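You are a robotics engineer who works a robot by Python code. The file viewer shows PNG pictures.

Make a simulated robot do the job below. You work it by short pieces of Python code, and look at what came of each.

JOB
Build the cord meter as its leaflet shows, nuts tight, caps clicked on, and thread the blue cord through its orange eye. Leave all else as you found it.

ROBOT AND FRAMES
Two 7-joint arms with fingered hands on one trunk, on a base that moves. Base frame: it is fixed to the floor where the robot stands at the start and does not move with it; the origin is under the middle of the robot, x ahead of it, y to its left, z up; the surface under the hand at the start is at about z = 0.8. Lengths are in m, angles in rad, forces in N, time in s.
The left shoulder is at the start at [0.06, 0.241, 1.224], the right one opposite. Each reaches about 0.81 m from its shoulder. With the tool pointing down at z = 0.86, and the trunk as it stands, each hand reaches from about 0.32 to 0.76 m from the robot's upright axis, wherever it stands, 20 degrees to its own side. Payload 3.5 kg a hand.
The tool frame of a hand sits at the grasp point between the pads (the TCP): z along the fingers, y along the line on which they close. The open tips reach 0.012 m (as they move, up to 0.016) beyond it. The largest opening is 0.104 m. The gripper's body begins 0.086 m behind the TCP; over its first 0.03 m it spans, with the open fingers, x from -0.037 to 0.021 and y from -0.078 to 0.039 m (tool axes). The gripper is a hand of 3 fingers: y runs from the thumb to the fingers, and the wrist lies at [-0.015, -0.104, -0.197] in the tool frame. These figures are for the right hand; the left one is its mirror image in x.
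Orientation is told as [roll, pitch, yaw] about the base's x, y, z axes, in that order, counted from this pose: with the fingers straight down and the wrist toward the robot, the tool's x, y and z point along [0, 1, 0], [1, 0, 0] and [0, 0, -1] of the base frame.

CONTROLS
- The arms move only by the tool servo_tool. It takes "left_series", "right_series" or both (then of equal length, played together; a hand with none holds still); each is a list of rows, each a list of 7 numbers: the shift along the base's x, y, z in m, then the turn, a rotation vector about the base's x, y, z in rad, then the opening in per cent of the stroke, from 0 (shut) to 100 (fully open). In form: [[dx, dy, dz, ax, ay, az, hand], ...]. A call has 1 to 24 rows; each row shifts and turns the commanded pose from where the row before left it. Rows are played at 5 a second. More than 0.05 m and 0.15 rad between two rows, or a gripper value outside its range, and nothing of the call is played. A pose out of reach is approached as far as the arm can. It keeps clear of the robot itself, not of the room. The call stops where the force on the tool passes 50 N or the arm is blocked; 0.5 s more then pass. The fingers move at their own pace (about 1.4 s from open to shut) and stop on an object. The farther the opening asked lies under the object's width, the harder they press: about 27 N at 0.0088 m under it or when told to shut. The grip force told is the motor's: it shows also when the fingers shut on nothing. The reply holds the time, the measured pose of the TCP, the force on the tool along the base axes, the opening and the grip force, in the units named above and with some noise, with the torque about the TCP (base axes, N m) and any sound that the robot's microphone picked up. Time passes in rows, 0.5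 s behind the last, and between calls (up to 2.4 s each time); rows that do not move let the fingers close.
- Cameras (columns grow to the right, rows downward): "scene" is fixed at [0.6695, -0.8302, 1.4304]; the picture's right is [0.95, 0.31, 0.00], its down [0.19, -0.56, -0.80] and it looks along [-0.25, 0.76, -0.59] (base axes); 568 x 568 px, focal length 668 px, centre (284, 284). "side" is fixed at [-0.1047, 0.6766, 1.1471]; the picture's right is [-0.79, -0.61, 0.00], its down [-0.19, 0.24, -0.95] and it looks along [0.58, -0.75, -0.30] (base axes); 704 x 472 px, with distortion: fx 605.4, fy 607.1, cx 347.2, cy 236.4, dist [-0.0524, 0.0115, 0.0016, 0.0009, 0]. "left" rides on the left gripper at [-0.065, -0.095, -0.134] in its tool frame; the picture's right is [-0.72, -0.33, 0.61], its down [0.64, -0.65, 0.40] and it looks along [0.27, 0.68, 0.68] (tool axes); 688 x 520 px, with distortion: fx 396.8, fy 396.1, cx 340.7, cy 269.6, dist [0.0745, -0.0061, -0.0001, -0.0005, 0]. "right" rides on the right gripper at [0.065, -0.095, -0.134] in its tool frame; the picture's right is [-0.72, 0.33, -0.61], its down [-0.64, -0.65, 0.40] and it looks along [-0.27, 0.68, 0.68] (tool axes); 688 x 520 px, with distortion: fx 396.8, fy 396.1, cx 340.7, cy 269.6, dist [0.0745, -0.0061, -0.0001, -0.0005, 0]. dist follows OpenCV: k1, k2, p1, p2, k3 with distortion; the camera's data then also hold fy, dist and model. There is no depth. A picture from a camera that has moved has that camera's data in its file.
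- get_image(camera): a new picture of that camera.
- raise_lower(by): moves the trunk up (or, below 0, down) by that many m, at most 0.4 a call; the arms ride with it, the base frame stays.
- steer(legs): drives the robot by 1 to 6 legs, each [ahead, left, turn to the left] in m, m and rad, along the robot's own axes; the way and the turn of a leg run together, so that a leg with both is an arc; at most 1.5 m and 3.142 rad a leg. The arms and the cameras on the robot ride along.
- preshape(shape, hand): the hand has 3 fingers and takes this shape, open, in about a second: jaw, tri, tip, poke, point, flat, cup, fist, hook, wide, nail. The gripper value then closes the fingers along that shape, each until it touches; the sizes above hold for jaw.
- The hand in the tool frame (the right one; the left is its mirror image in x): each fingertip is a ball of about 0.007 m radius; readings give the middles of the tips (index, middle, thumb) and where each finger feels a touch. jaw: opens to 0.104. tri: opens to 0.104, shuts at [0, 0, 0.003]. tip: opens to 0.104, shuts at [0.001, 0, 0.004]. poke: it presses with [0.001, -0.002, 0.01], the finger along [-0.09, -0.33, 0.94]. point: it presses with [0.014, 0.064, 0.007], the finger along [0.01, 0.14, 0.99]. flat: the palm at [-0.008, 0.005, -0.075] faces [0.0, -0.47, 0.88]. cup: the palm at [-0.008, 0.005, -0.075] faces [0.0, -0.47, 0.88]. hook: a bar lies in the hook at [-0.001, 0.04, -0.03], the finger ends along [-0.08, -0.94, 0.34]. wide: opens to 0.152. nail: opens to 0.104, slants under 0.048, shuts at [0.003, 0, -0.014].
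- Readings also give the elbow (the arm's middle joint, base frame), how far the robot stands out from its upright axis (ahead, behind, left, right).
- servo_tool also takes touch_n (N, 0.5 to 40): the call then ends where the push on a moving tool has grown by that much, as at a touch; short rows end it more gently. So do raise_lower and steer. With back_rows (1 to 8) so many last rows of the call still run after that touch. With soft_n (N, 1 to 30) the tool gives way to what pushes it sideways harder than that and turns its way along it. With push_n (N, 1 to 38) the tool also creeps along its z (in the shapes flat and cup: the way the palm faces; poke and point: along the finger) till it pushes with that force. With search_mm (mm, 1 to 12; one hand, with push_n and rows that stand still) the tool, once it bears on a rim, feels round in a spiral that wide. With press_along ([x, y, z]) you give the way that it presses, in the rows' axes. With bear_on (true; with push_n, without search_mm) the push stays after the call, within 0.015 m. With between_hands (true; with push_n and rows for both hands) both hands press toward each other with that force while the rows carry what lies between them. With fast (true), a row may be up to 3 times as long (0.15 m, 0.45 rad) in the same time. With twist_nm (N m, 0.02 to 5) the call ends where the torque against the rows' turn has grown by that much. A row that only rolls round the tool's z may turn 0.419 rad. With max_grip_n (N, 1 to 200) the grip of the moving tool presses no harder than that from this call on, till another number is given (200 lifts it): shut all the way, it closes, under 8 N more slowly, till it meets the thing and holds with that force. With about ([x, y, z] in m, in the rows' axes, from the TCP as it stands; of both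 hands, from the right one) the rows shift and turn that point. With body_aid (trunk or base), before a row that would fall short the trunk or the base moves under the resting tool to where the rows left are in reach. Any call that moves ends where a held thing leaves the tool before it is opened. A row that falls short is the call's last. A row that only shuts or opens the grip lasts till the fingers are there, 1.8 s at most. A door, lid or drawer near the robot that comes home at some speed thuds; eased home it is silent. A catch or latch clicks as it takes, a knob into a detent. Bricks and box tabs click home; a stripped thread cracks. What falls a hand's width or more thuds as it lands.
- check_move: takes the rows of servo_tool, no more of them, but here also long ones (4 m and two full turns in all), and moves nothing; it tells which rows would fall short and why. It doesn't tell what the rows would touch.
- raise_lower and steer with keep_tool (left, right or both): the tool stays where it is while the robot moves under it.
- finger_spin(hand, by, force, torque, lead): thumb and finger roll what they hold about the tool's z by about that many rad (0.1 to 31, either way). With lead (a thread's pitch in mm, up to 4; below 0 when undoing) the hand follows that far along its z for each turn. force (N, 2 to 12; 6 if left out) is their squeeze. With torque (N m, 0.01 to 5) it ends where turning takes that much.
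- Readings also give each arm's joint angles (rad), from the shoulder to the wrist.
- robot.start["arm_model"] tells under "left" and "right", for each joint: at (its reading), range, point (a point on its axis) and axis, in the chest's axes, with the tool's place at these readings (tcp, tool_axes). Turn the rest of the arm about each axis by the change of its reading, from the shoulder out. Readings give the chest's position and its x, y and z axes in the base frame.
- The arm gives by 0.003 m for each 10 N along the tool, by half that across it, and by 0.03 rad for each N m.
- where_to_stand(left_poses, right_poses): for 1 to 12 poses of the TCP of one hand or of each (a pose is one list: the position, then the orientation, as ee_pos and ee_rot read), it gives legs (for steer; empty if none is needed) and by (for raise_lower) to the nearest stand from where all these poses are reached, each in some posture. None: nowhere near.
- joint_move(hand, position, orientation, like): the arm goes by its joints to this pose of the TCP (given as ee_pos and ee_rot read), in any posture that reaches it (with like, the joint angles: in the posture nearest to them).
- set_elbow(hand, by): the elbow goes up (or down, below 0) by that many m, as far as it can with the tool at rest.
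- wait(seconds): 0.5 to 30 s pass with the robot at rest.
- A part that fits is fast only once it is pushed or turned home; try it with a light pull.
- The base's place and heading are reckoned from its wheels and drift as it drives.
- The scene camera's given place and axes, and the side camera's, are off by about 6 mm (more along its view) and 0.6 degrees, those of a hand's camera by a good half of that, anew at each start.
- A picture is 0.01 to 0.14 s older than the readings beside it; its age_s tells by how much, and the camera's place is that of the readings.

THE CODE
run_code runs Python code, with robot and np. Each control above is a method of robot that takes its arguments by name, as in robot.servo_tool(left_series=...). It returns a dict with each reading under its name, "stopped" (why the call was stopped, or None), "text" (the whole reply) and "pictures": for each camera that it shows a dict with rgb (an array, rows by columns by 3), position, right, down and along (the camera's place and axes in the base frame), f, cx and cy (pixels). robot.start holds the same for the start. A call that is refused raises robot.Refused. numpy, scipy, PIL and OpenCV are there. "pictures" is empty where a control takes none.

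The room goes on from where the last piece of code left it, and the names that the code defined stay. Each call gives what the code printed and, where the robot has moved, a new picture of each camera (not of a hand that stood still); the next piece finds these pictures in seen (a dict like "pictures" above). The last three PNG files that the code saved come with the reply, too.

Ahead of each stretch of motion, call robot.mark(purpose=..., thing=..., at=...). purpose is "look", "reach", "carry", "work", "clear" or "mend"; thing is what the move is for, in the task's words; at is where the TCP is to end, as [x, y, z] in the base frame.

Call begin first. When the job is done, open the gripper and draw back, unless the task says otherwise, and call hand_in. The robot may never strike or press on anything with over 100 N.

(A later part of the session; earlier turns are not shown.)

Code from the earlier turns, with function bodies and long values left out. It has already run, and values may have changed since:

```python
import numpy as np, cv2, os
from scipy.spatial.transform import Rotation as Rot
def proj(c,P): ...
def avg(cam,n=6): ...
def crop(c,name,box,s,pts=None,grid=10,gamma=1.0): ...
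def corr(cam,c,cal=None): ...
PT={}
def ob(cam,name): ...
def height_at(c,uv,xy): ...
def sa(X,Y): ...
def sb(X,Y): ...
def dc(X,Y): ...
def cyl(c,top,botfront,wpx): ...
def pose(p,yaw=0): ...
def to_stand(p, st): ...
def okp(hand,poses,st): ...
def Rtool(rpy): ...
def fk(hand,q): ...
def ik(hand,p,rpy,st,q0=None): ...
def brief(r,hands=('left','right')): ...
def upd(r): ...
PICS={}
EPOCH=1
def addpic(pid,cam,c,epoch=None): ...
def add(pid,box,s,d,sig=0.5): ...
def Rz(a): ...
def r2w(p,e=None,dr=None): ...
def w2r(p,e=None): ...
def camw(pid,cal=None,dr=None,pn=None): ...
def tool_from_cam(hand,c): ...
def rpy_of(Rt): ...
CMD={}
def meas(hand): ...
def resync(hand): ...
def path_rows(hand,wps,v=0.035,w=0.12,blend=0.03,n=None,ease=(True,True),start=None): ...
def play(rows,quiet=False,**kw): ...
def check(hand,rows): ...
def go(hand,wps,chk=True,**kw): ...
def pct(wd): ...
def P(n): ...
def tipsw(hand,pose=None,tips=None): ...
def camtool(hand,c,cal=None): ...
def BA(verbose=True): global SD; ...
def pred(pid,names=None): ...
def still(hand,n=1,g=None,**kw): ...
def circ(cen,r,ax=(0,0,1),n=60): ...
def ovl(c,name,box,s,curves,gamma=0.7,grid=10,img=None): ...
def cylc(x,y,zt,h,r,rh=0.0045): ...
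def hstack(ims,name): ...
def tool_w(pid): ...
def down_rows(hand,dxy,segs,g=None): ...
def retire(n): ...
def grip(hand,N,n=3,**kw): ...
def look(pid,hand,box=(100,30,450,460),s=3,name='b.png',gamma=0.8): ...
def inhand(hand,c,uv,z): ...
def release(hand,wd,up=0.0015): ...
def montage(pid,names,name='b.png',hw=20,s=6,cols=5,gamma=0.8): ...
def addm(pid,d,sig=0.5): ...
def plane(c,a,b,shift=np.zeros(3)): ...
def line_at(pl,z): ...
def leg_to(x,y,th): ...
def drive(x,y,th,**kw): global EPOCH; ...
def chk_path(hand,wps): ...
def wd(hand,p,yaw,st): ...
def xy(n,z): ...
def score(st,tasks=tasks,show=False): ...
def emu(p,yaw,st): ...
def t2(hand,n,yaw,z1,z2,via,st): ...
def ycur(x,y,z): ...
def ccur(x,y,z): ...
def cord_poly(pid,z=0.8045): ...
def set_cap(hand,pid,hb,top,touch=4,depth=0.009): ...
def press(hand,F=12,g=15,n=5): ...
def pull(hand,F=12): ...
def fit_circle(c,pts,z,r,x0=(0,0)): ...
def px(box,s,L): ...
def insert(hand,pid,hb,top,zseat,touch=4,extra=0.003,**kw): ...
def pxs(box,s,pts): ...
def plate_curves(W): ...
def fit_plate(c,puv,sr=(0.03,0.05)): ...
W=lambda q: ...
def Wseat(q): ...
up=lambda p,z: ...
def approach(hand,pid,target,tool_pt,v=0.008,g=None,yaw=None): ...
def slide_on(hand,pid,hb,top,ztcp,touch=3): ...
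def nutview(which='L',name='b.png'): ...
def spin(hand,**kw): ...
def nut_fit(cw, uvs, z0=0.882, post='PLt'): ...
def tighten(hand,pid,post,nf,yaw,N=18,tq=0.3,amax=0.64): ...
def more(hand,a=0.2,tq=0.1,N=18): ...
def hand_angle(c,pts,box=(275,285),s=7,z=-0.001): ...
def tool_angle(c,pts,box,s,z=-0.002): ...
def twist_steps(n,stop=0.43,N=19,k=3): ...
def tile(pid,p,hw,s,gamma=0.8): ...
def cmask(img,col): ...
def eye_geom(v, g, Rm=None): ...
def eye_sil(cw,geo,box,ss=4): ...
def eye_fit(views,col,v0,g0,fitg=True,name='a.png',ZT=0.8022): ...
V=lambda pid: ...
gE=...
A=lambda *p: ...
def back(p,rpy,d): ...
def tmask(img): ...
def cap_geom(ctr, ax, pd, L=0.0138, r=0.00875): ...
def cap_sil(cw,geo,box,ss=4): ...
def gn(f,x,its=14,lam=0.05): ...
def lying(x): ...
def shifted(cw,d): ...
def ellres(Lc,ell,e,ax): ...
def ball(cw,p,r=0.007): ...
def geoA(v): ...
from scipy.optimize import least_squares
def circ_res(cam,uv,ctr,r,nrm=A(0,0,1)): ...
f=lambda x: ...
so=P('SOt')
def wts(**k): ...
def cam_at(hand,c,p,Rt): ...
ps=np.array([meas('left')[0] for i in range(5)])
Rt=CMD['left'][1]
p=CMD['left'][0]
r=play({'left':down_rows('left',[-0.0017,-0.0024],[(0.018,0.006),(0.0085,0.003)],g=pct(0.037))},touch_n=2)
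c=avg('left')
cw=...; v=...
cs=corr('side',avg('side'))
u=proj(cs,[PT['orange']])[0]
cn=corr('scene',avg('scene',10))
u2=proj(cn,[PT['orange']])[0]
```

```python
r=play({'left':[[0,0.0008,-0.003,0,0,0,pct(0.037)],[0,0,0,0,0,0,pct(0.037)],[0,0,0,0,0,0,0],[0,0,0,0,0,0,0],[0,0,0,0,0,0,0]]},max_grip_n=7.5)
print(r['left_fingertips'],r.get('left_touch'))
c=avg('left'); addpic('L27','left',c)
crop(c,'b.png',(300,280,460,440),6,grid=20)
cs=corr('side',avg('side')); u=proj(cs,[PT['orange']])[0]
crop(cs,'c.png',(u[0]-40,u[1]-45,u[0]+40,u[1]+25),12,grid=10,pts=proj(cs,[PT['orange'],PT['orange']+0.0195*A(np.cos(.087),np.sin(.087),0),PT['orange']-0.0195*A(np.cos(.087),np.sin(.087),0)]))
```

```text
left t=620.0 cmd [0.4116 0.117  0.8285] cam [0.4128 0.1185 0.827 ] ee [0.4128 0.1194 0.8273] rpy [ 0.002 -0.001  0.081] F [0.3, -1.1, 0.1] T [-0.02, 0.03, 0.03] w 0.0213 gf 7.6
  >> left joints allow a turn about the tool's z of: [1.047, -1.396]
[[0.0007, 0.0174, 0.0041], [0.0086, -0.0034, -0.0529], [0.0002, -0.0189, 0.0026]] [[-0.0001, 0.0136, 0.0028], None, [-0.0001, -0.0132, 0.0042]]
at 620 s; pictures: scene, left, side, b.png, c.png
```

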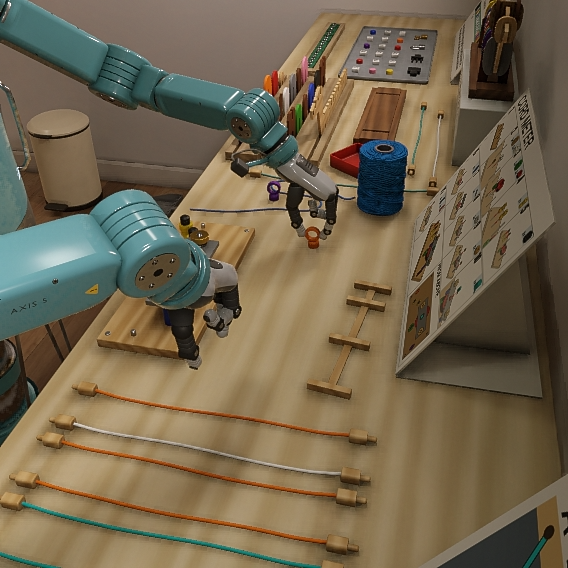

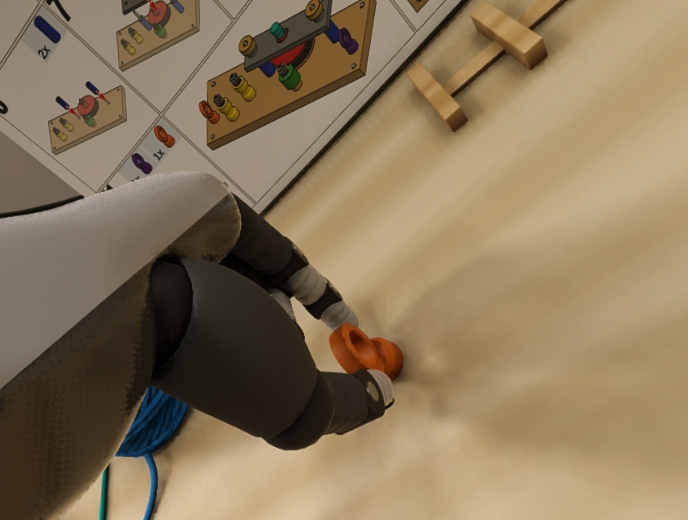

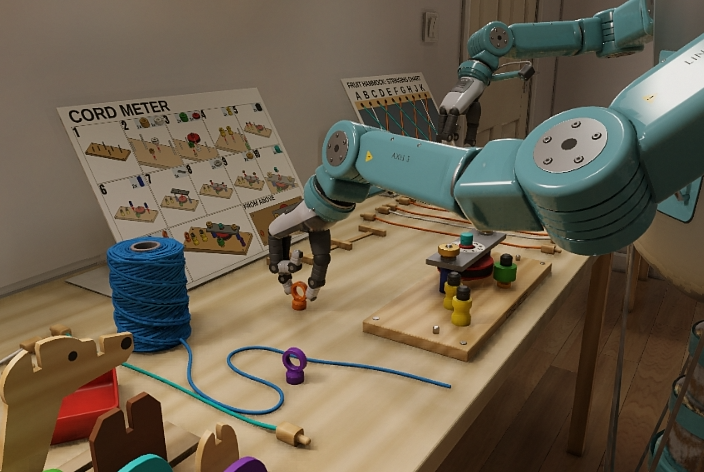

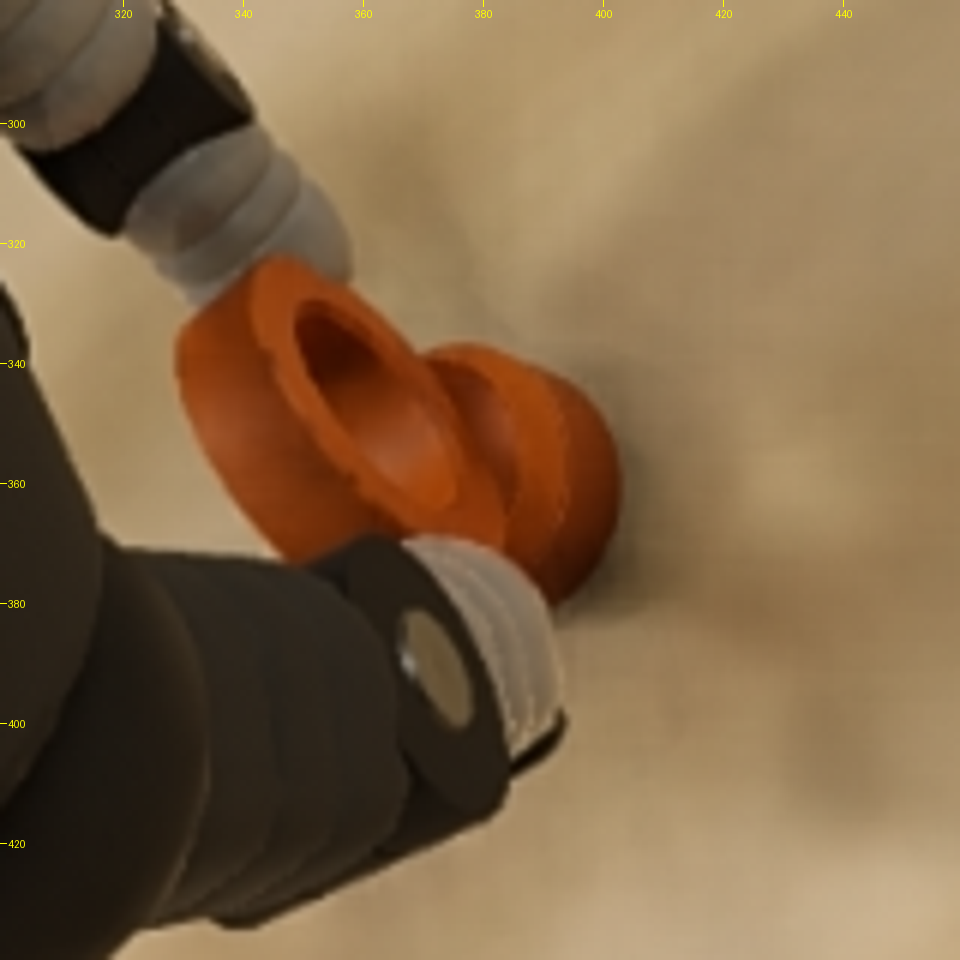

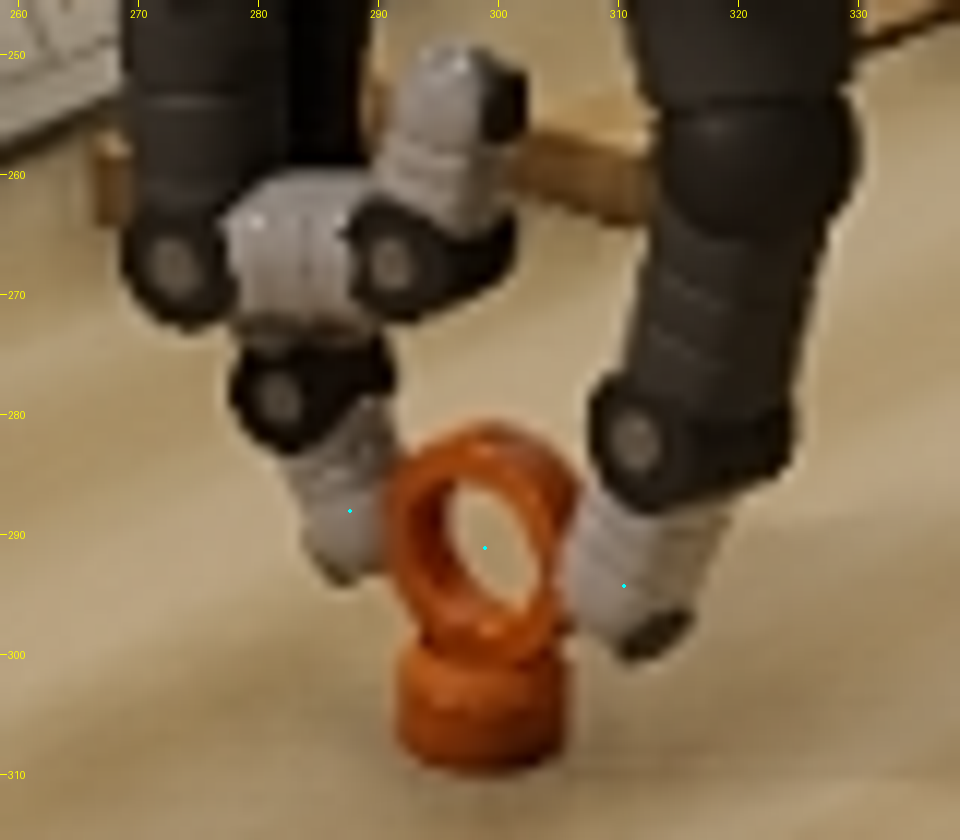

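```python
robot.mark(purpose='carry',thing='orange eye',at=[float(so[0]),float(so[1]),0.845])
wps=[([0.408,0.117,0.862],None,None),([0.30,0.106,0.875],None,None),([so[0],so[1],0.864],0.087,None)]
r=go('left',wps,v=0.022,blend=0.015,max_grip_n=7.5)
print(r['left_fingertips'],r.get('left_touch'))
c=look('L28','left',(0,0,688,520),2,'a.png')
crop(c,'b.png',(300,280,460,440),6,grid=20)
cs=corr('side',avg('side',10)); addpic('S28','side',avg('side',10)); u=proj(cs,[PT['SOt']])[0]
crop(cs,'c.png',(u[0]-40,u[1]-65,u[0]+40,u[1]+15),12,grid=10,pts=proj(cs,[PT['SOt']]))
```

```text
left t=623.0 cmd [0.2138 0.0962 0.864 ] cam [0.214  0.0978 0.863 ] ee [0.2166 0.0983 0.8634] rpy [ 0.003 -0.     0.082] F [0.2, 0.3, 0.9] T [0.0, 0.01, -0.04] w 0.0213 gf 7.9
  >> left joints allow a turn about the tool's z of: [3.84, -0.873]
[[0.0007, 0.0174, 0.0041], [0.0073, -0.0032, -0.0594], [0.0002, -0.0189, 0.0026]] [[0.0001, 0.0131, 0.003], None, [0.0003, -0.0142, 0.0037]]
{'SOb': [820, 745], 'SOt': [805, 738], 'Y1b': [998, 688], 'Y2b': [1055, 505], 'bFL': [658, 555], 'scFL': [695, 550], 'PLb': [1138, 311], 'PLt': [1056, 91], 'Y1t': [927, 630], 'Y2t': [996, 422], 'bNL': [857, 991], 'scNL': [877, 906], 'purple': [380, 778], 'orange': [586, 352]}
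at 623 s; pictures: scene, left, side, a.png, b.png, c.png
```

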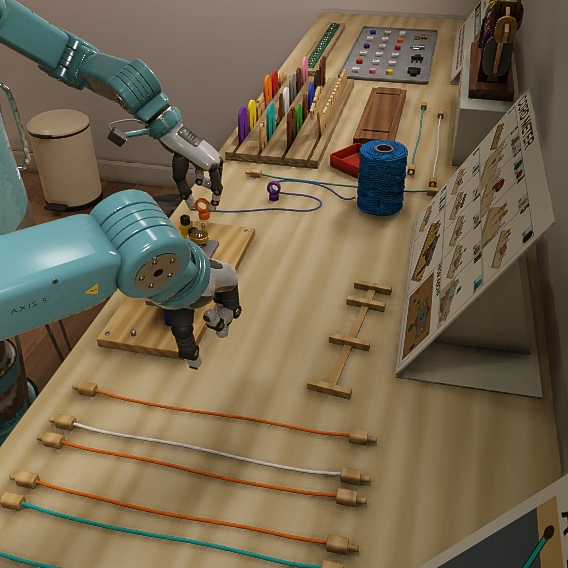

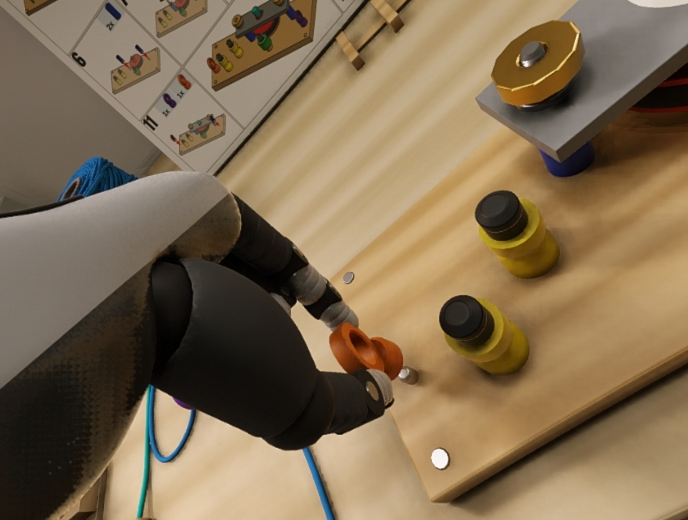

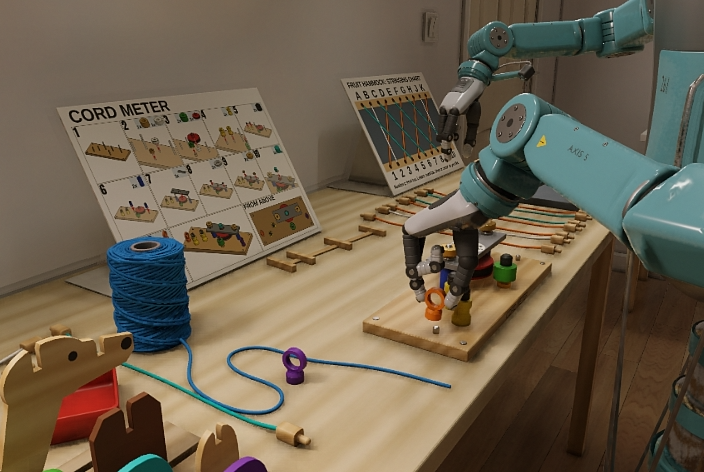

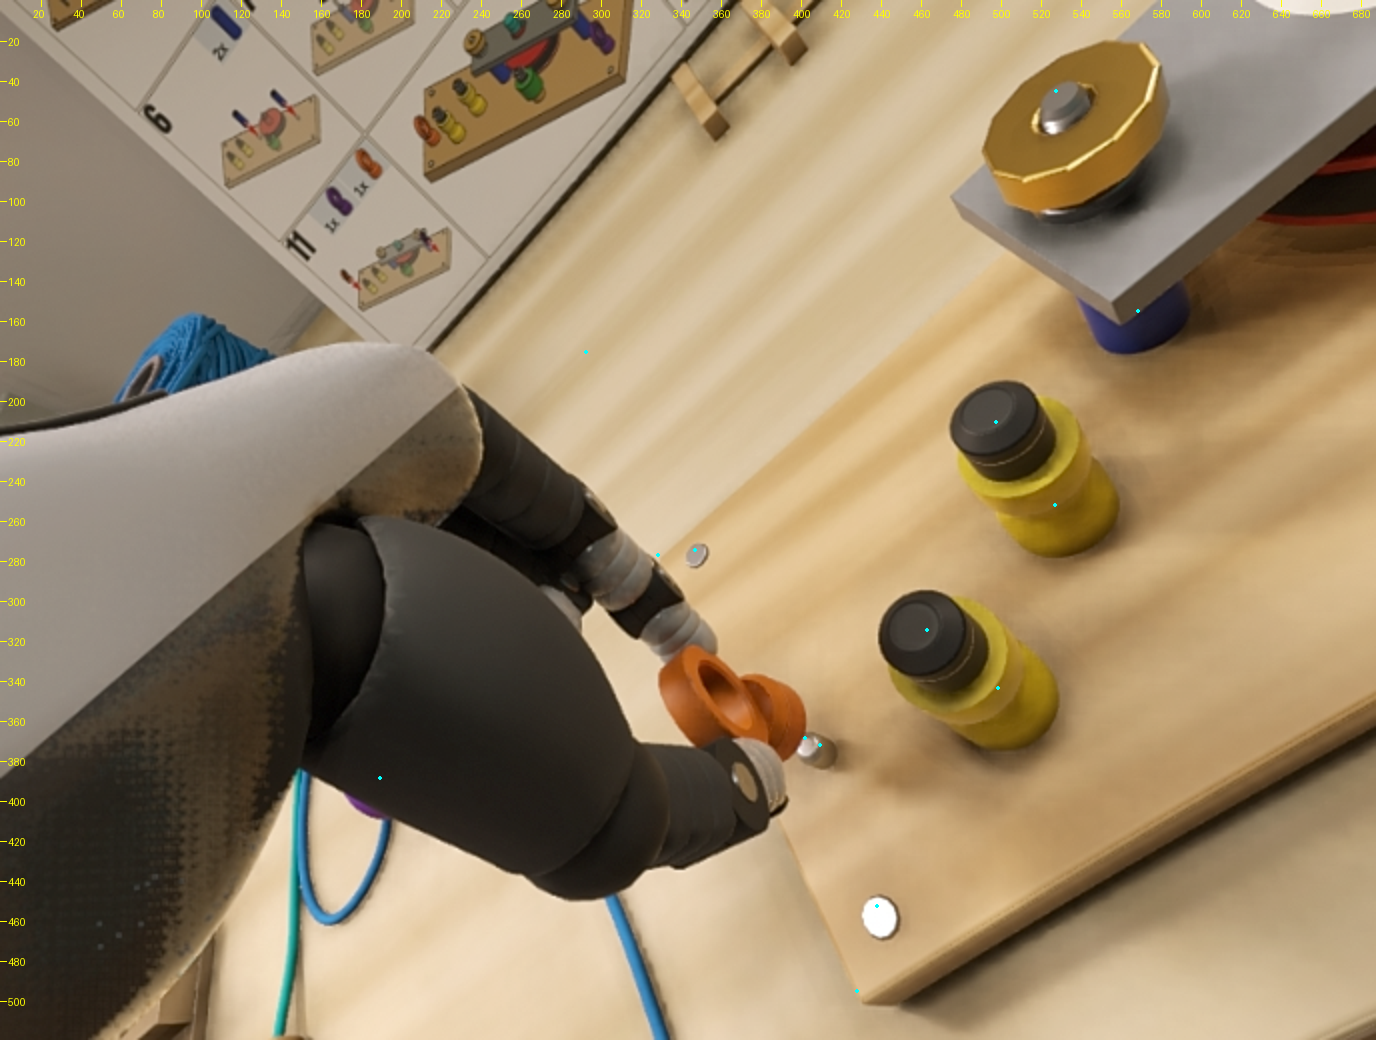

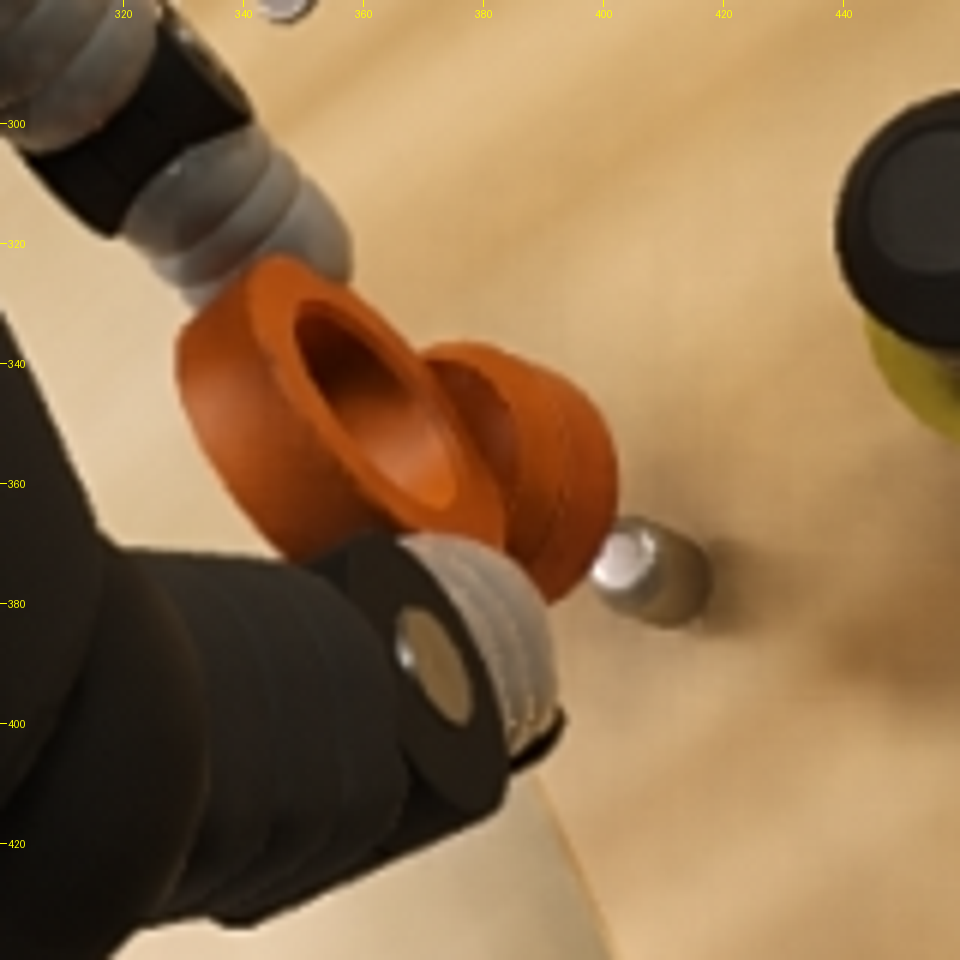

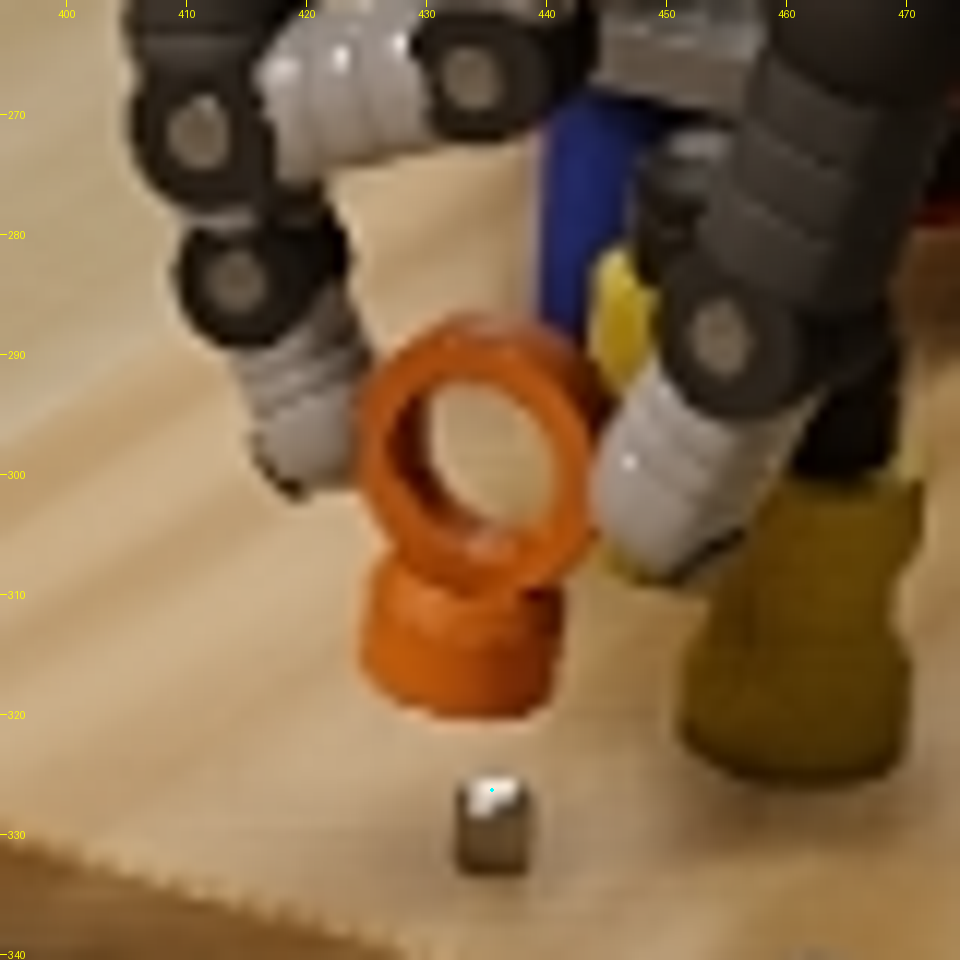

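```python
montage('L28',['scFL','scNL','PLt','SOt'],'a.png',hw=20,s=6)
def circ3(c0,r,u,v,n=240):
    a=np.linspace(0,2*np.pi,n,endpoint=False)[:,None]; return c0+r*(np.cos(a)*u+np.sin(a)*v)
def eye_circles(o,Rm,g):
    # Rm columns: hole axis n (towards +), u, up ; g: rb,hb,zc,Ro,ri,t,r2,z2
    n,u,z=Rm.T; rb,hb_,zc,Ro,ri,t,r2,z2=g; c0=o+zc*z
    return dict(fo=circ3(c0-n*t/2,Ro,u,z),fi=circ3(c0-n*t/2,ri,u,z),bo=circ3(c0+n*t/2,Ro,u,z),bi=circ3(c0+n*t/2,ri,u,z),bb=circ3(o,rb,u,n),bt=circ3(o+hb_*z,rb,u,n),ct=circ3(o+z2*z,r2,u,n))
def pdist(Q,uv):
    a=Q; b=np.roll(Q,-1,0); d=b-a; out=[]; cen=Q.mean(0)
    for p_ in uv:
        t=np.clip(((p_-a)*d).sum(1)/(d*d).sum(1),0,1); e=p_-(a+t[:,None]*d); i=np.argmin((e*e).sum(1))
        nn=np.array([d[i,1],-d[i,0]]); nn/=np.linalg.norm(nn); nn*=np.sign(nn@(a[i]-cen)); out.append(e[i]@nn)
    return np.array(out)
B=(300,280)
E25=dict(fo=[(526,373),(505,392),(505,430),(525,485),(560,550),(610,610),(660,648),(725,640),(718,585),(690,525),(645,465),(600,420),(560,385)],
 fi=[(562,414),(545,435),(552,475),(585,530),(640,588),(683,613),(700,592),(688,545),(650,487),(600,437)],bo=[(437,465),(443,500),(475,565),(525,635),(585,692)],
 bb=[(810,520),(828,560),(834,605),(822,660),(790,702),(745,723)],ct=[(690,490),(725,525),(742,575),(738,615)])
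E26=dict(fo=[(296,277),(274,300),(273,340),(290,390),(325,455),(385,517),(450,562),(500,575),(524,555),(520,505),(490,445),(450,390),(400,330),(345,290)],
 fi=[(335,317),(316,340),(325,390),(360,445),(410,500),(450,527),(472,505),(460,450),(420,390),(375,340)],bo=[(200,370),(203,410),(228,470),(275,540),(335,598)],
 bb=[(620,437),(640,480),(645,525),(635,580),(605,625)],ct=[(490,395),(520,420),(540,470),(538,515)])
E28=dict(fo=[(278,254),(250,275),(246,310),(265,365),(305,435),(360,495),(503,535),(498,480),(470,420),(425,357),(380,315),(325,273)],
 fi=[(315,299),(294,320),(303,370),(340,425),(390,480),(435,509),(456,490),(445,435),(405,372),(355,320)],bo=[(176,350),(182,400),(205,455),(245,515),(285,560)],
 bb=[(592,400),(612,440),(618,485),(608,535),(580,580)],ct=[(440,358),(470,365),(505,400),(520,445),(515,490)])
Rup=np.array([[1,0,0],[0,-1,0],[0,0,-1.]])  # in the tool frame: hole axis along tool x, up = -z
def eres(ct,E,o,rv,g,box=B,s=6):
    C=eye_circles(o,Rot.from_rotvec(rv).as_matrix()@Rup,g); return np.concatenate([pdist(proj(ct,C[k]),pxs(box,s,v)) for k,v in E.items()])
ct=camtool('left',PICS['L28']['c'])
g0=np.array([0.0100,0.0063,0.0236,0.0132,0.0085,0.0075,0.008,0.011])
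def f(x):
    g=x[:8]; return np.r_[eres(ct,E25,x[8:11],[0,0,x[11]],g),eres(ct,E26,x[12:15],[0,0,x[11]],g),(g-g0)/0.001,(x[10]-0.0562)/0.0007,(x[14]-0.0305)/0.0007]
s=least_squares(f,np.r_[g0,-0.002,-0.003,0.056,0,0,0,0.03],x_scale=0.001,diff_step=None); print(np.round(s.x*1e3,1),np.std(s.fun)); gE2=s.x[:8]
s2=least_squares(lambda x:eres(ct,E28,x[:3],x[3:],gE2),[0,0,0.026,0,0,0],x_scale=[.001]*3+[.03]*3); print(s2.x,np.std(s2.fun),np.sqrt(np.diag(np.linalg.inv(s2.jac.T@s2.jac)))*np.std(s2.fun))
C=eye_circles(s2.x[:3],Rot.from_rotvec(s2.x[3:]).as_matrix()@Rup,gE2)
crop(PICS['L28']['c'],'b.png',(315,310,425,400),9,pts=np.concatenate([proj(ct,v[::5]) for k,v in C.items() if k in('fo','fi','bo','bb','ct')]))
```

```text
[10.3  6.3 24.  13.6  9.   7.2  7.6 11.1 -1.3 -2.2 56.1 20.3  1.4  0.4 30.5] 0.6742941430810951
[ 0.0007  0.0039  0.0282 -0.1114 -0.0212  0.0049] 0.4217250054340304 [0.0003 0.0005 0.0009 0.0107 0.0064 0.0065]
at 623 s; pictures: a.png, b.png
```

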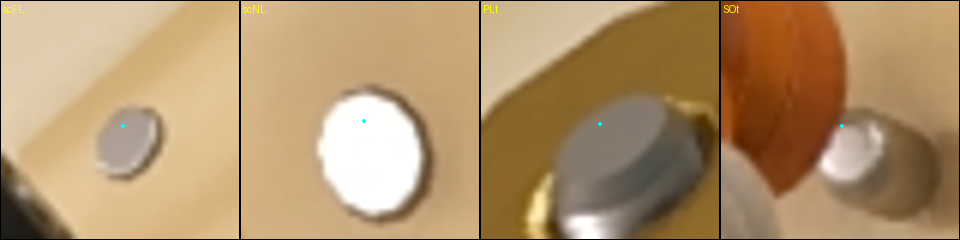

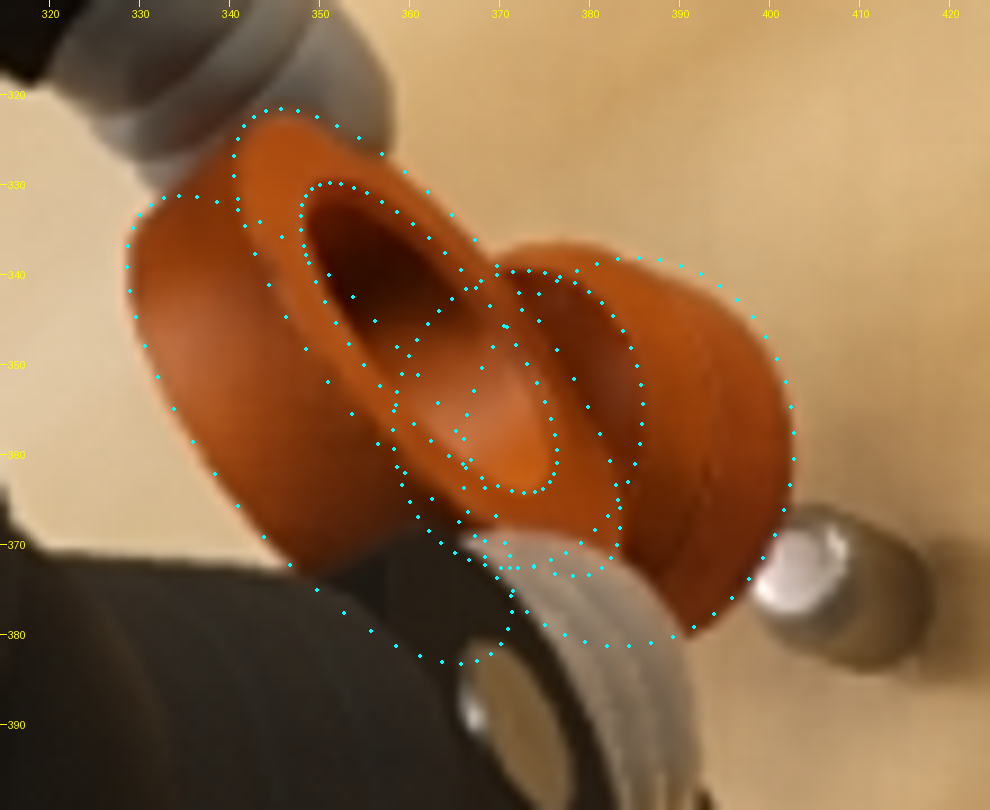

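```python
addm('L28',dict(scFL=(127,142),scNL=(371,152),PLt=(613,140),SOt=(847,147)))
BA()
pw,Rw=tool_w('L28'); print(pw,rpy_of(Rw),PT['SOt'])
cs=corr('side',PICS['S28']['c']); u=proj(cs,[PT['SOt']])[0]; Bs=(int(round(u[0]-40)),int(round(u[1]-65)))
ES=dict(bb=[(362,670),(395,703),(440,717),(490,719),(535,709),(552,690)],fo=[(490,313),(540,325),(580,360)],bo=[(359,430),(364,480),(400,545),(375,385),(410,345)],bi=[(388,450),(410,400),(460,380),(520,397),(554,460)],fi=[(430,440),(450,485),(490,517)])
def fS(x):
    C=eye_circles(x[:3],Rot.from_rotvec(x[3:6]).as_matrix()@Rup,gE2)
    return np.concatenate([pdist(proj(cs,pw+C[k]@Rw.T),pxs(Bs,12,v)) for k,v in ES.items()])
s3=least_squares(lambda x:np.r_[eres(ct,E28,x[:3],x[3:],gE2)/0.5,fS(x)/0.35],s2.x,x_scale=[.001]*3+[.03]*3); print(s3.x,np.std(s3.fun),np.sqrt(np.diag(np.linalg.inv(s3.jac.T@s3.jac))))
C=eye_circles(s3.x[:3],Rot.from_rotvec(s3.x[3:]).as_matrix()@Rup,gE2)
crop(cs,'c.png',(u[0]-40,u[1]-65,u[0]+40,u[1]+15),12,grid=10,pts=np.concatenate([proj(cs,pw+v[::8]@Rw.T) for k,v in C.items() if k in('fo','fi','bo','bi','bb')]+[[u]]))
hbE=s3.x[:3]; RE=Rot.from_rotvec(s3.x[3:]).as_matrix()@Rup
print('eye up in world',Rw@RE[:,2],'hole axis',Rw@RE[:,0],'shift',PT['SOt']-(pw+Rw@hbE))
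```

```text
left [-0.0018 -0.0015  0.002   0.0053 -0.0046  0.0004] +- [0.0004 0.0003 0.0006 0.0009 0.001  0.0009]
right [-0.0032  0.0036  0.0054  0.0036 -0.0007  0.004 ] +- [0.0003 0.0003 0.0004 0.0007 0.0007 0.0007]
drift [-0.0006 -0.0019 -0.0003] +- [0.0008 0.0009 0.0011] rms 0.54 []
[0.2152 0.0954 0.8631] [ 0.003  -0.0007  0.0818] [0.2133 0.0942 0.8248]
[-0.0001  0.0026  0.0255 -0.1389 -0.0075  0.0038] 0.9475684991681352 [0.0001 0.0002 0.0001 0.0088 0.0041 0.0072]
eye up in world [-0.139  -0.0067  0.9903] hole axis [-0.0774  0.997  -0.0041] shift [-0.0045 -0.0014 -0.0127]
at 623 s; pictures: c.png
```

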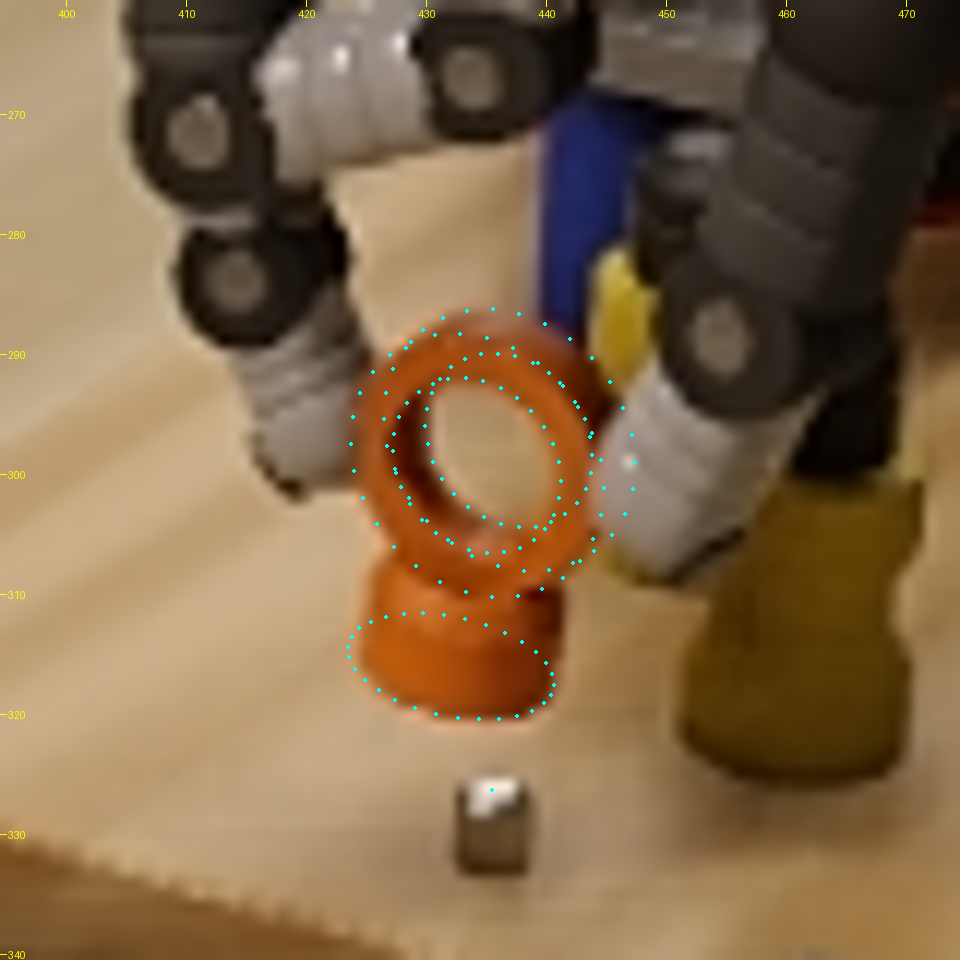

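```python
hbE=A(0.0,0.0024,0.0258)
Rn=Rtool([0,0.105,0.087]); dR=Rn@CMD['left'][1].T
b_new=pw+dR@Rw@hbE; d=PT['SOt']+[0,0,0.0035]-b_new; print(d)
r=go('left',[(CMD['left'][0]+d,[0,0.105,0.087],None)],n=4,max_grip_n=7.5)
c=look('L29','left',(300,280,460,440),6,'b.png')
montage('L29',['scFL','scNL','PLt','SOt'],'a.png',hw=20,s=6)
addpic('S29','side',avg('side',10)); cs=corr('side',PICS['S29']['c']); u=proj(cs,[PT['SOt']])[0]
crop(cs,'c.png',(u[0]-25,u[1]-45,u[0]+25,u[1]+15),16,grid=10,pts=proj(cs,[PT['SOt']+[0,0,z] for z in(0,0.0035,0.01,0.027,0.04)]))
```

```text
[-0.0016 -0.0013 -0.0088]
left t=624.0 cmd [0.2122 0.0949 0.8552] cam [0.2138 0.0969 0.8536] ee [0.2136 0.0959 0.8553] rpy [0.002 0.101 0.082] F [-0.3, 1.0, 0.8] T [0.01, 0.0, 0.01] w 0.0213 gf 8.4
  >> left joints allow a turn about the tool's z of: [3.665, -0.873]
{'SOb': [572, 498], 'SOt': [528, 482], 'Y1t': [917, 180]}
at 624 s; pictures: scene, left, side, b.png, a.png, c.png
```

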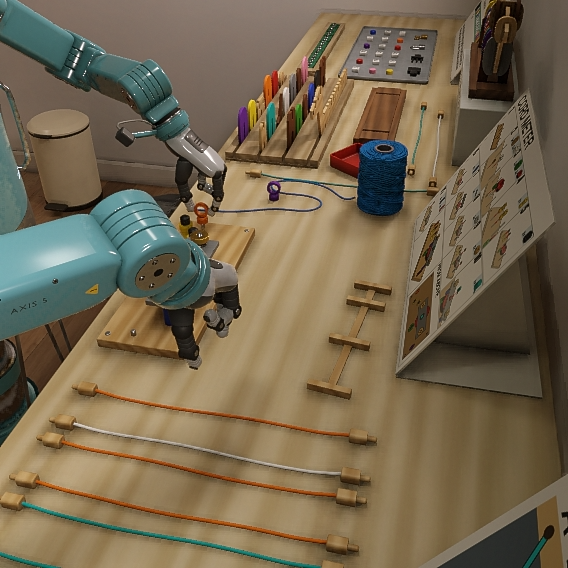

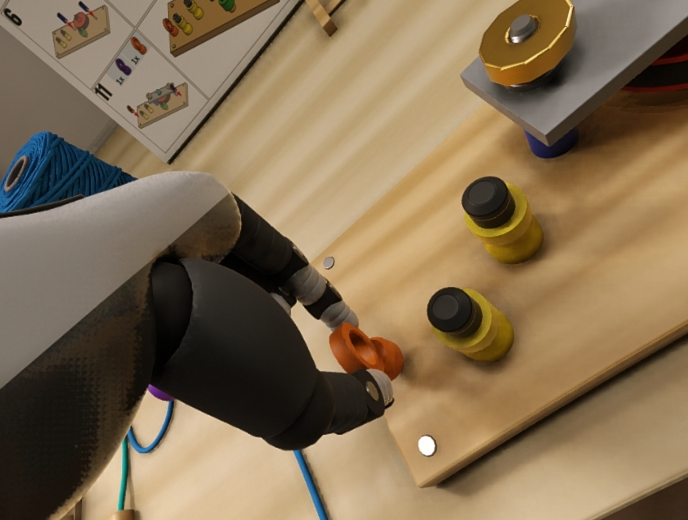

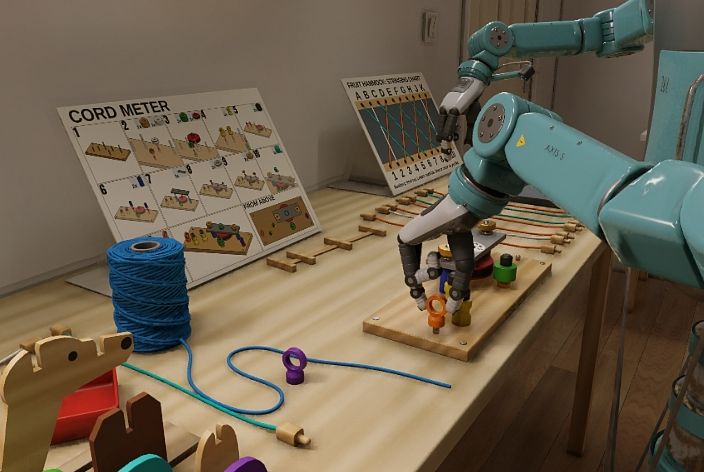

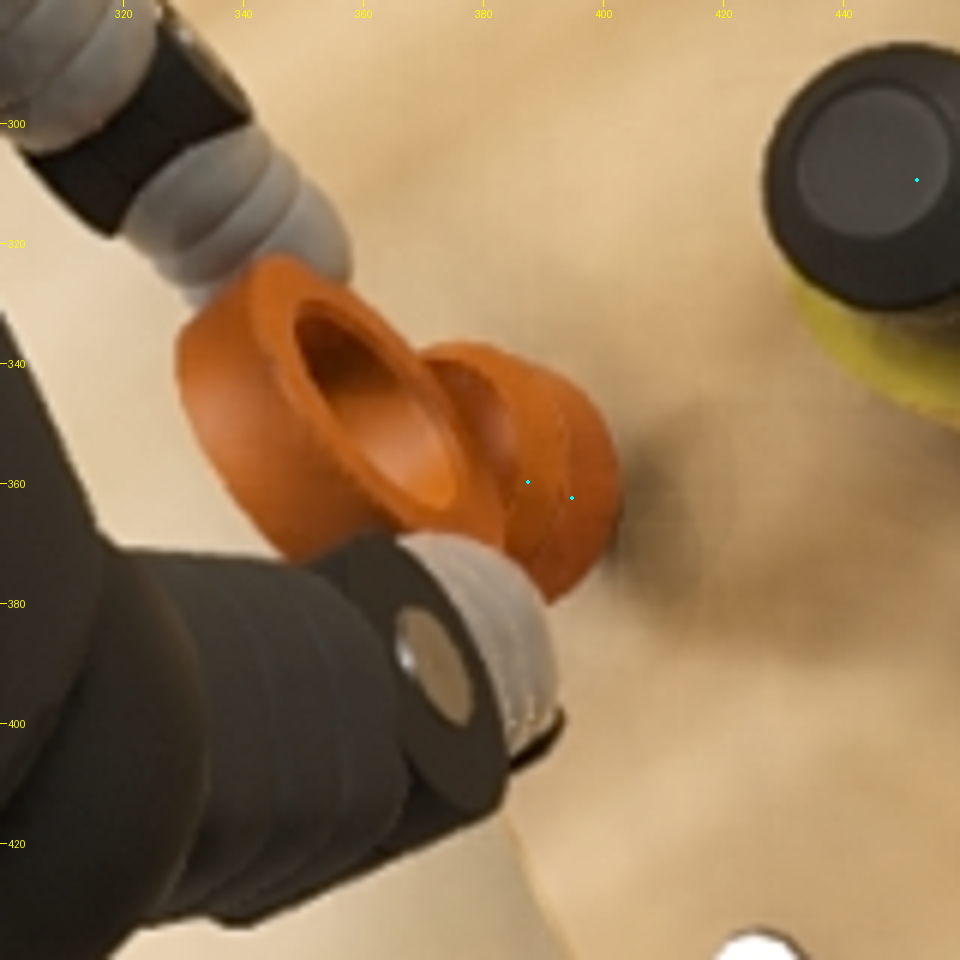

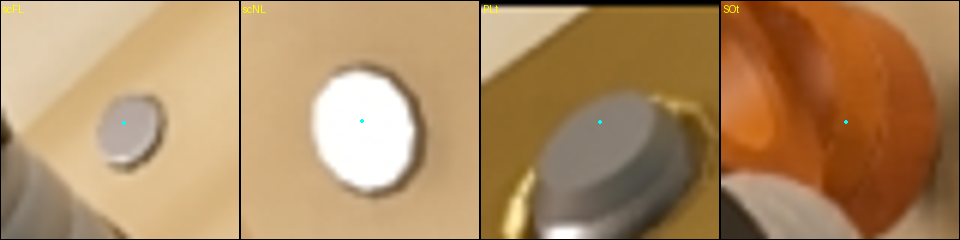

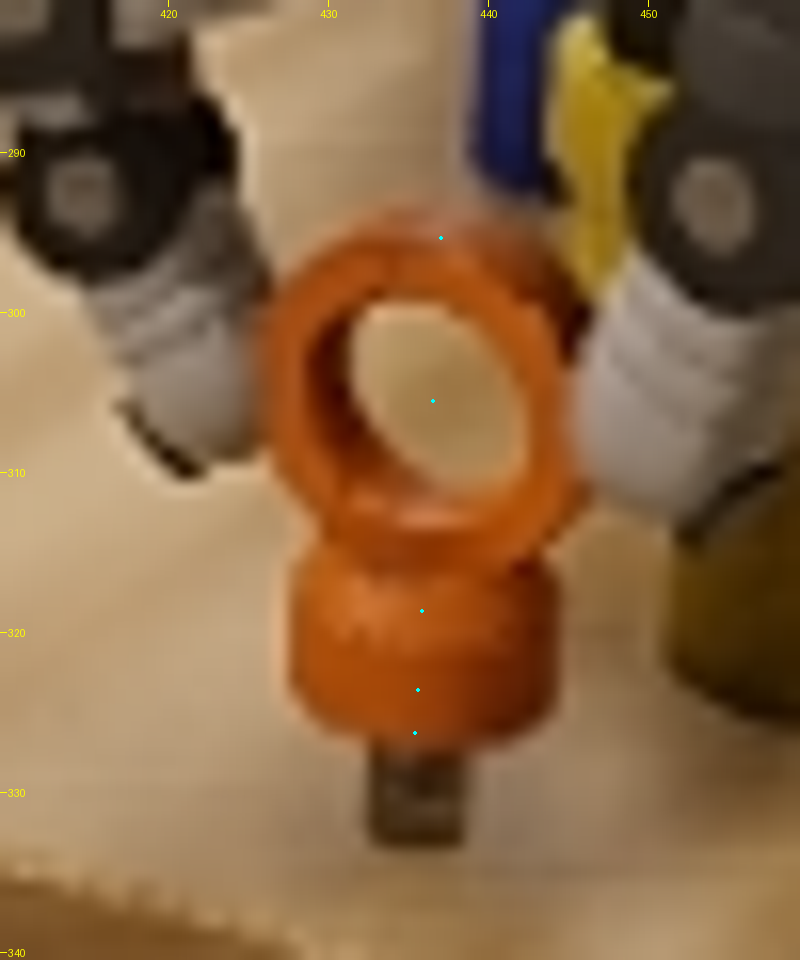

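```python
addm('L29',dict(scFL=(128,131),scNL=(363,128),PLt=(598,143)))
BA(False)
pw,Rw=tool_w('L29'); print(pw,rpy_of(Rw),PT['SOt']-(pw+Rw@hbE))
robot.mark(purpose='work',thing='orange eye',at=[float(so[0]),float(so[1]),0.844])
d=PT['SOt']-(pw+Rw@hbE)
assert np.linalg.norm(d[:2])<0.0015
r=play({'left':down_rows('left',d,[(0.002,0.001),(0.012,0.001)])},touch_n=4,max_grip_n=9)
print(r['left_fingertips'],r.get('left_touch'))
c=avg('left',3); crop(c,'b.png',(300,280,460,440),6,grid=20)
cs=corr('side',avg('side',10))
crop(cs,'c.png',(u[0]-25,u[1]-45,u[0]+25,u[1]+15),16,grid=10,pts=proj(cs,[PT['SOt']+[0,0,z] for z in(-0.0068,0,0.017)]))
```

```text
[0.2136 0.0944 0.8544] [0.0018 0.1005 0.082 ] [-0.0001 -0.0003 -0.0037]
left t=627.1 cmd [0.212  0.0946 0.8412] cam [0.2127 0.0959 0.8429] ee [0.2143 0.0967 0.8416] rpy [0.003 0.097 0.084] F [0.5, 0.7, 2.8] T [0.01, 0.05, -0.01] w 0.0210 gf 9.2
  >> left joints allow a turn about the tool's z of: [3.665, -1.047] | heard: snap
[[-0.0003, 0.0158, 0.0036], [0.0073, -0.0032, -0.0594], [0.0004, -0.02, 0.0025]] [[0.0002, 0.0119, 0.0037], None, [0.0001, -0.0143, 0.0044]]
at 627 s; pictures: scene, left, side, b.png, c.png
```

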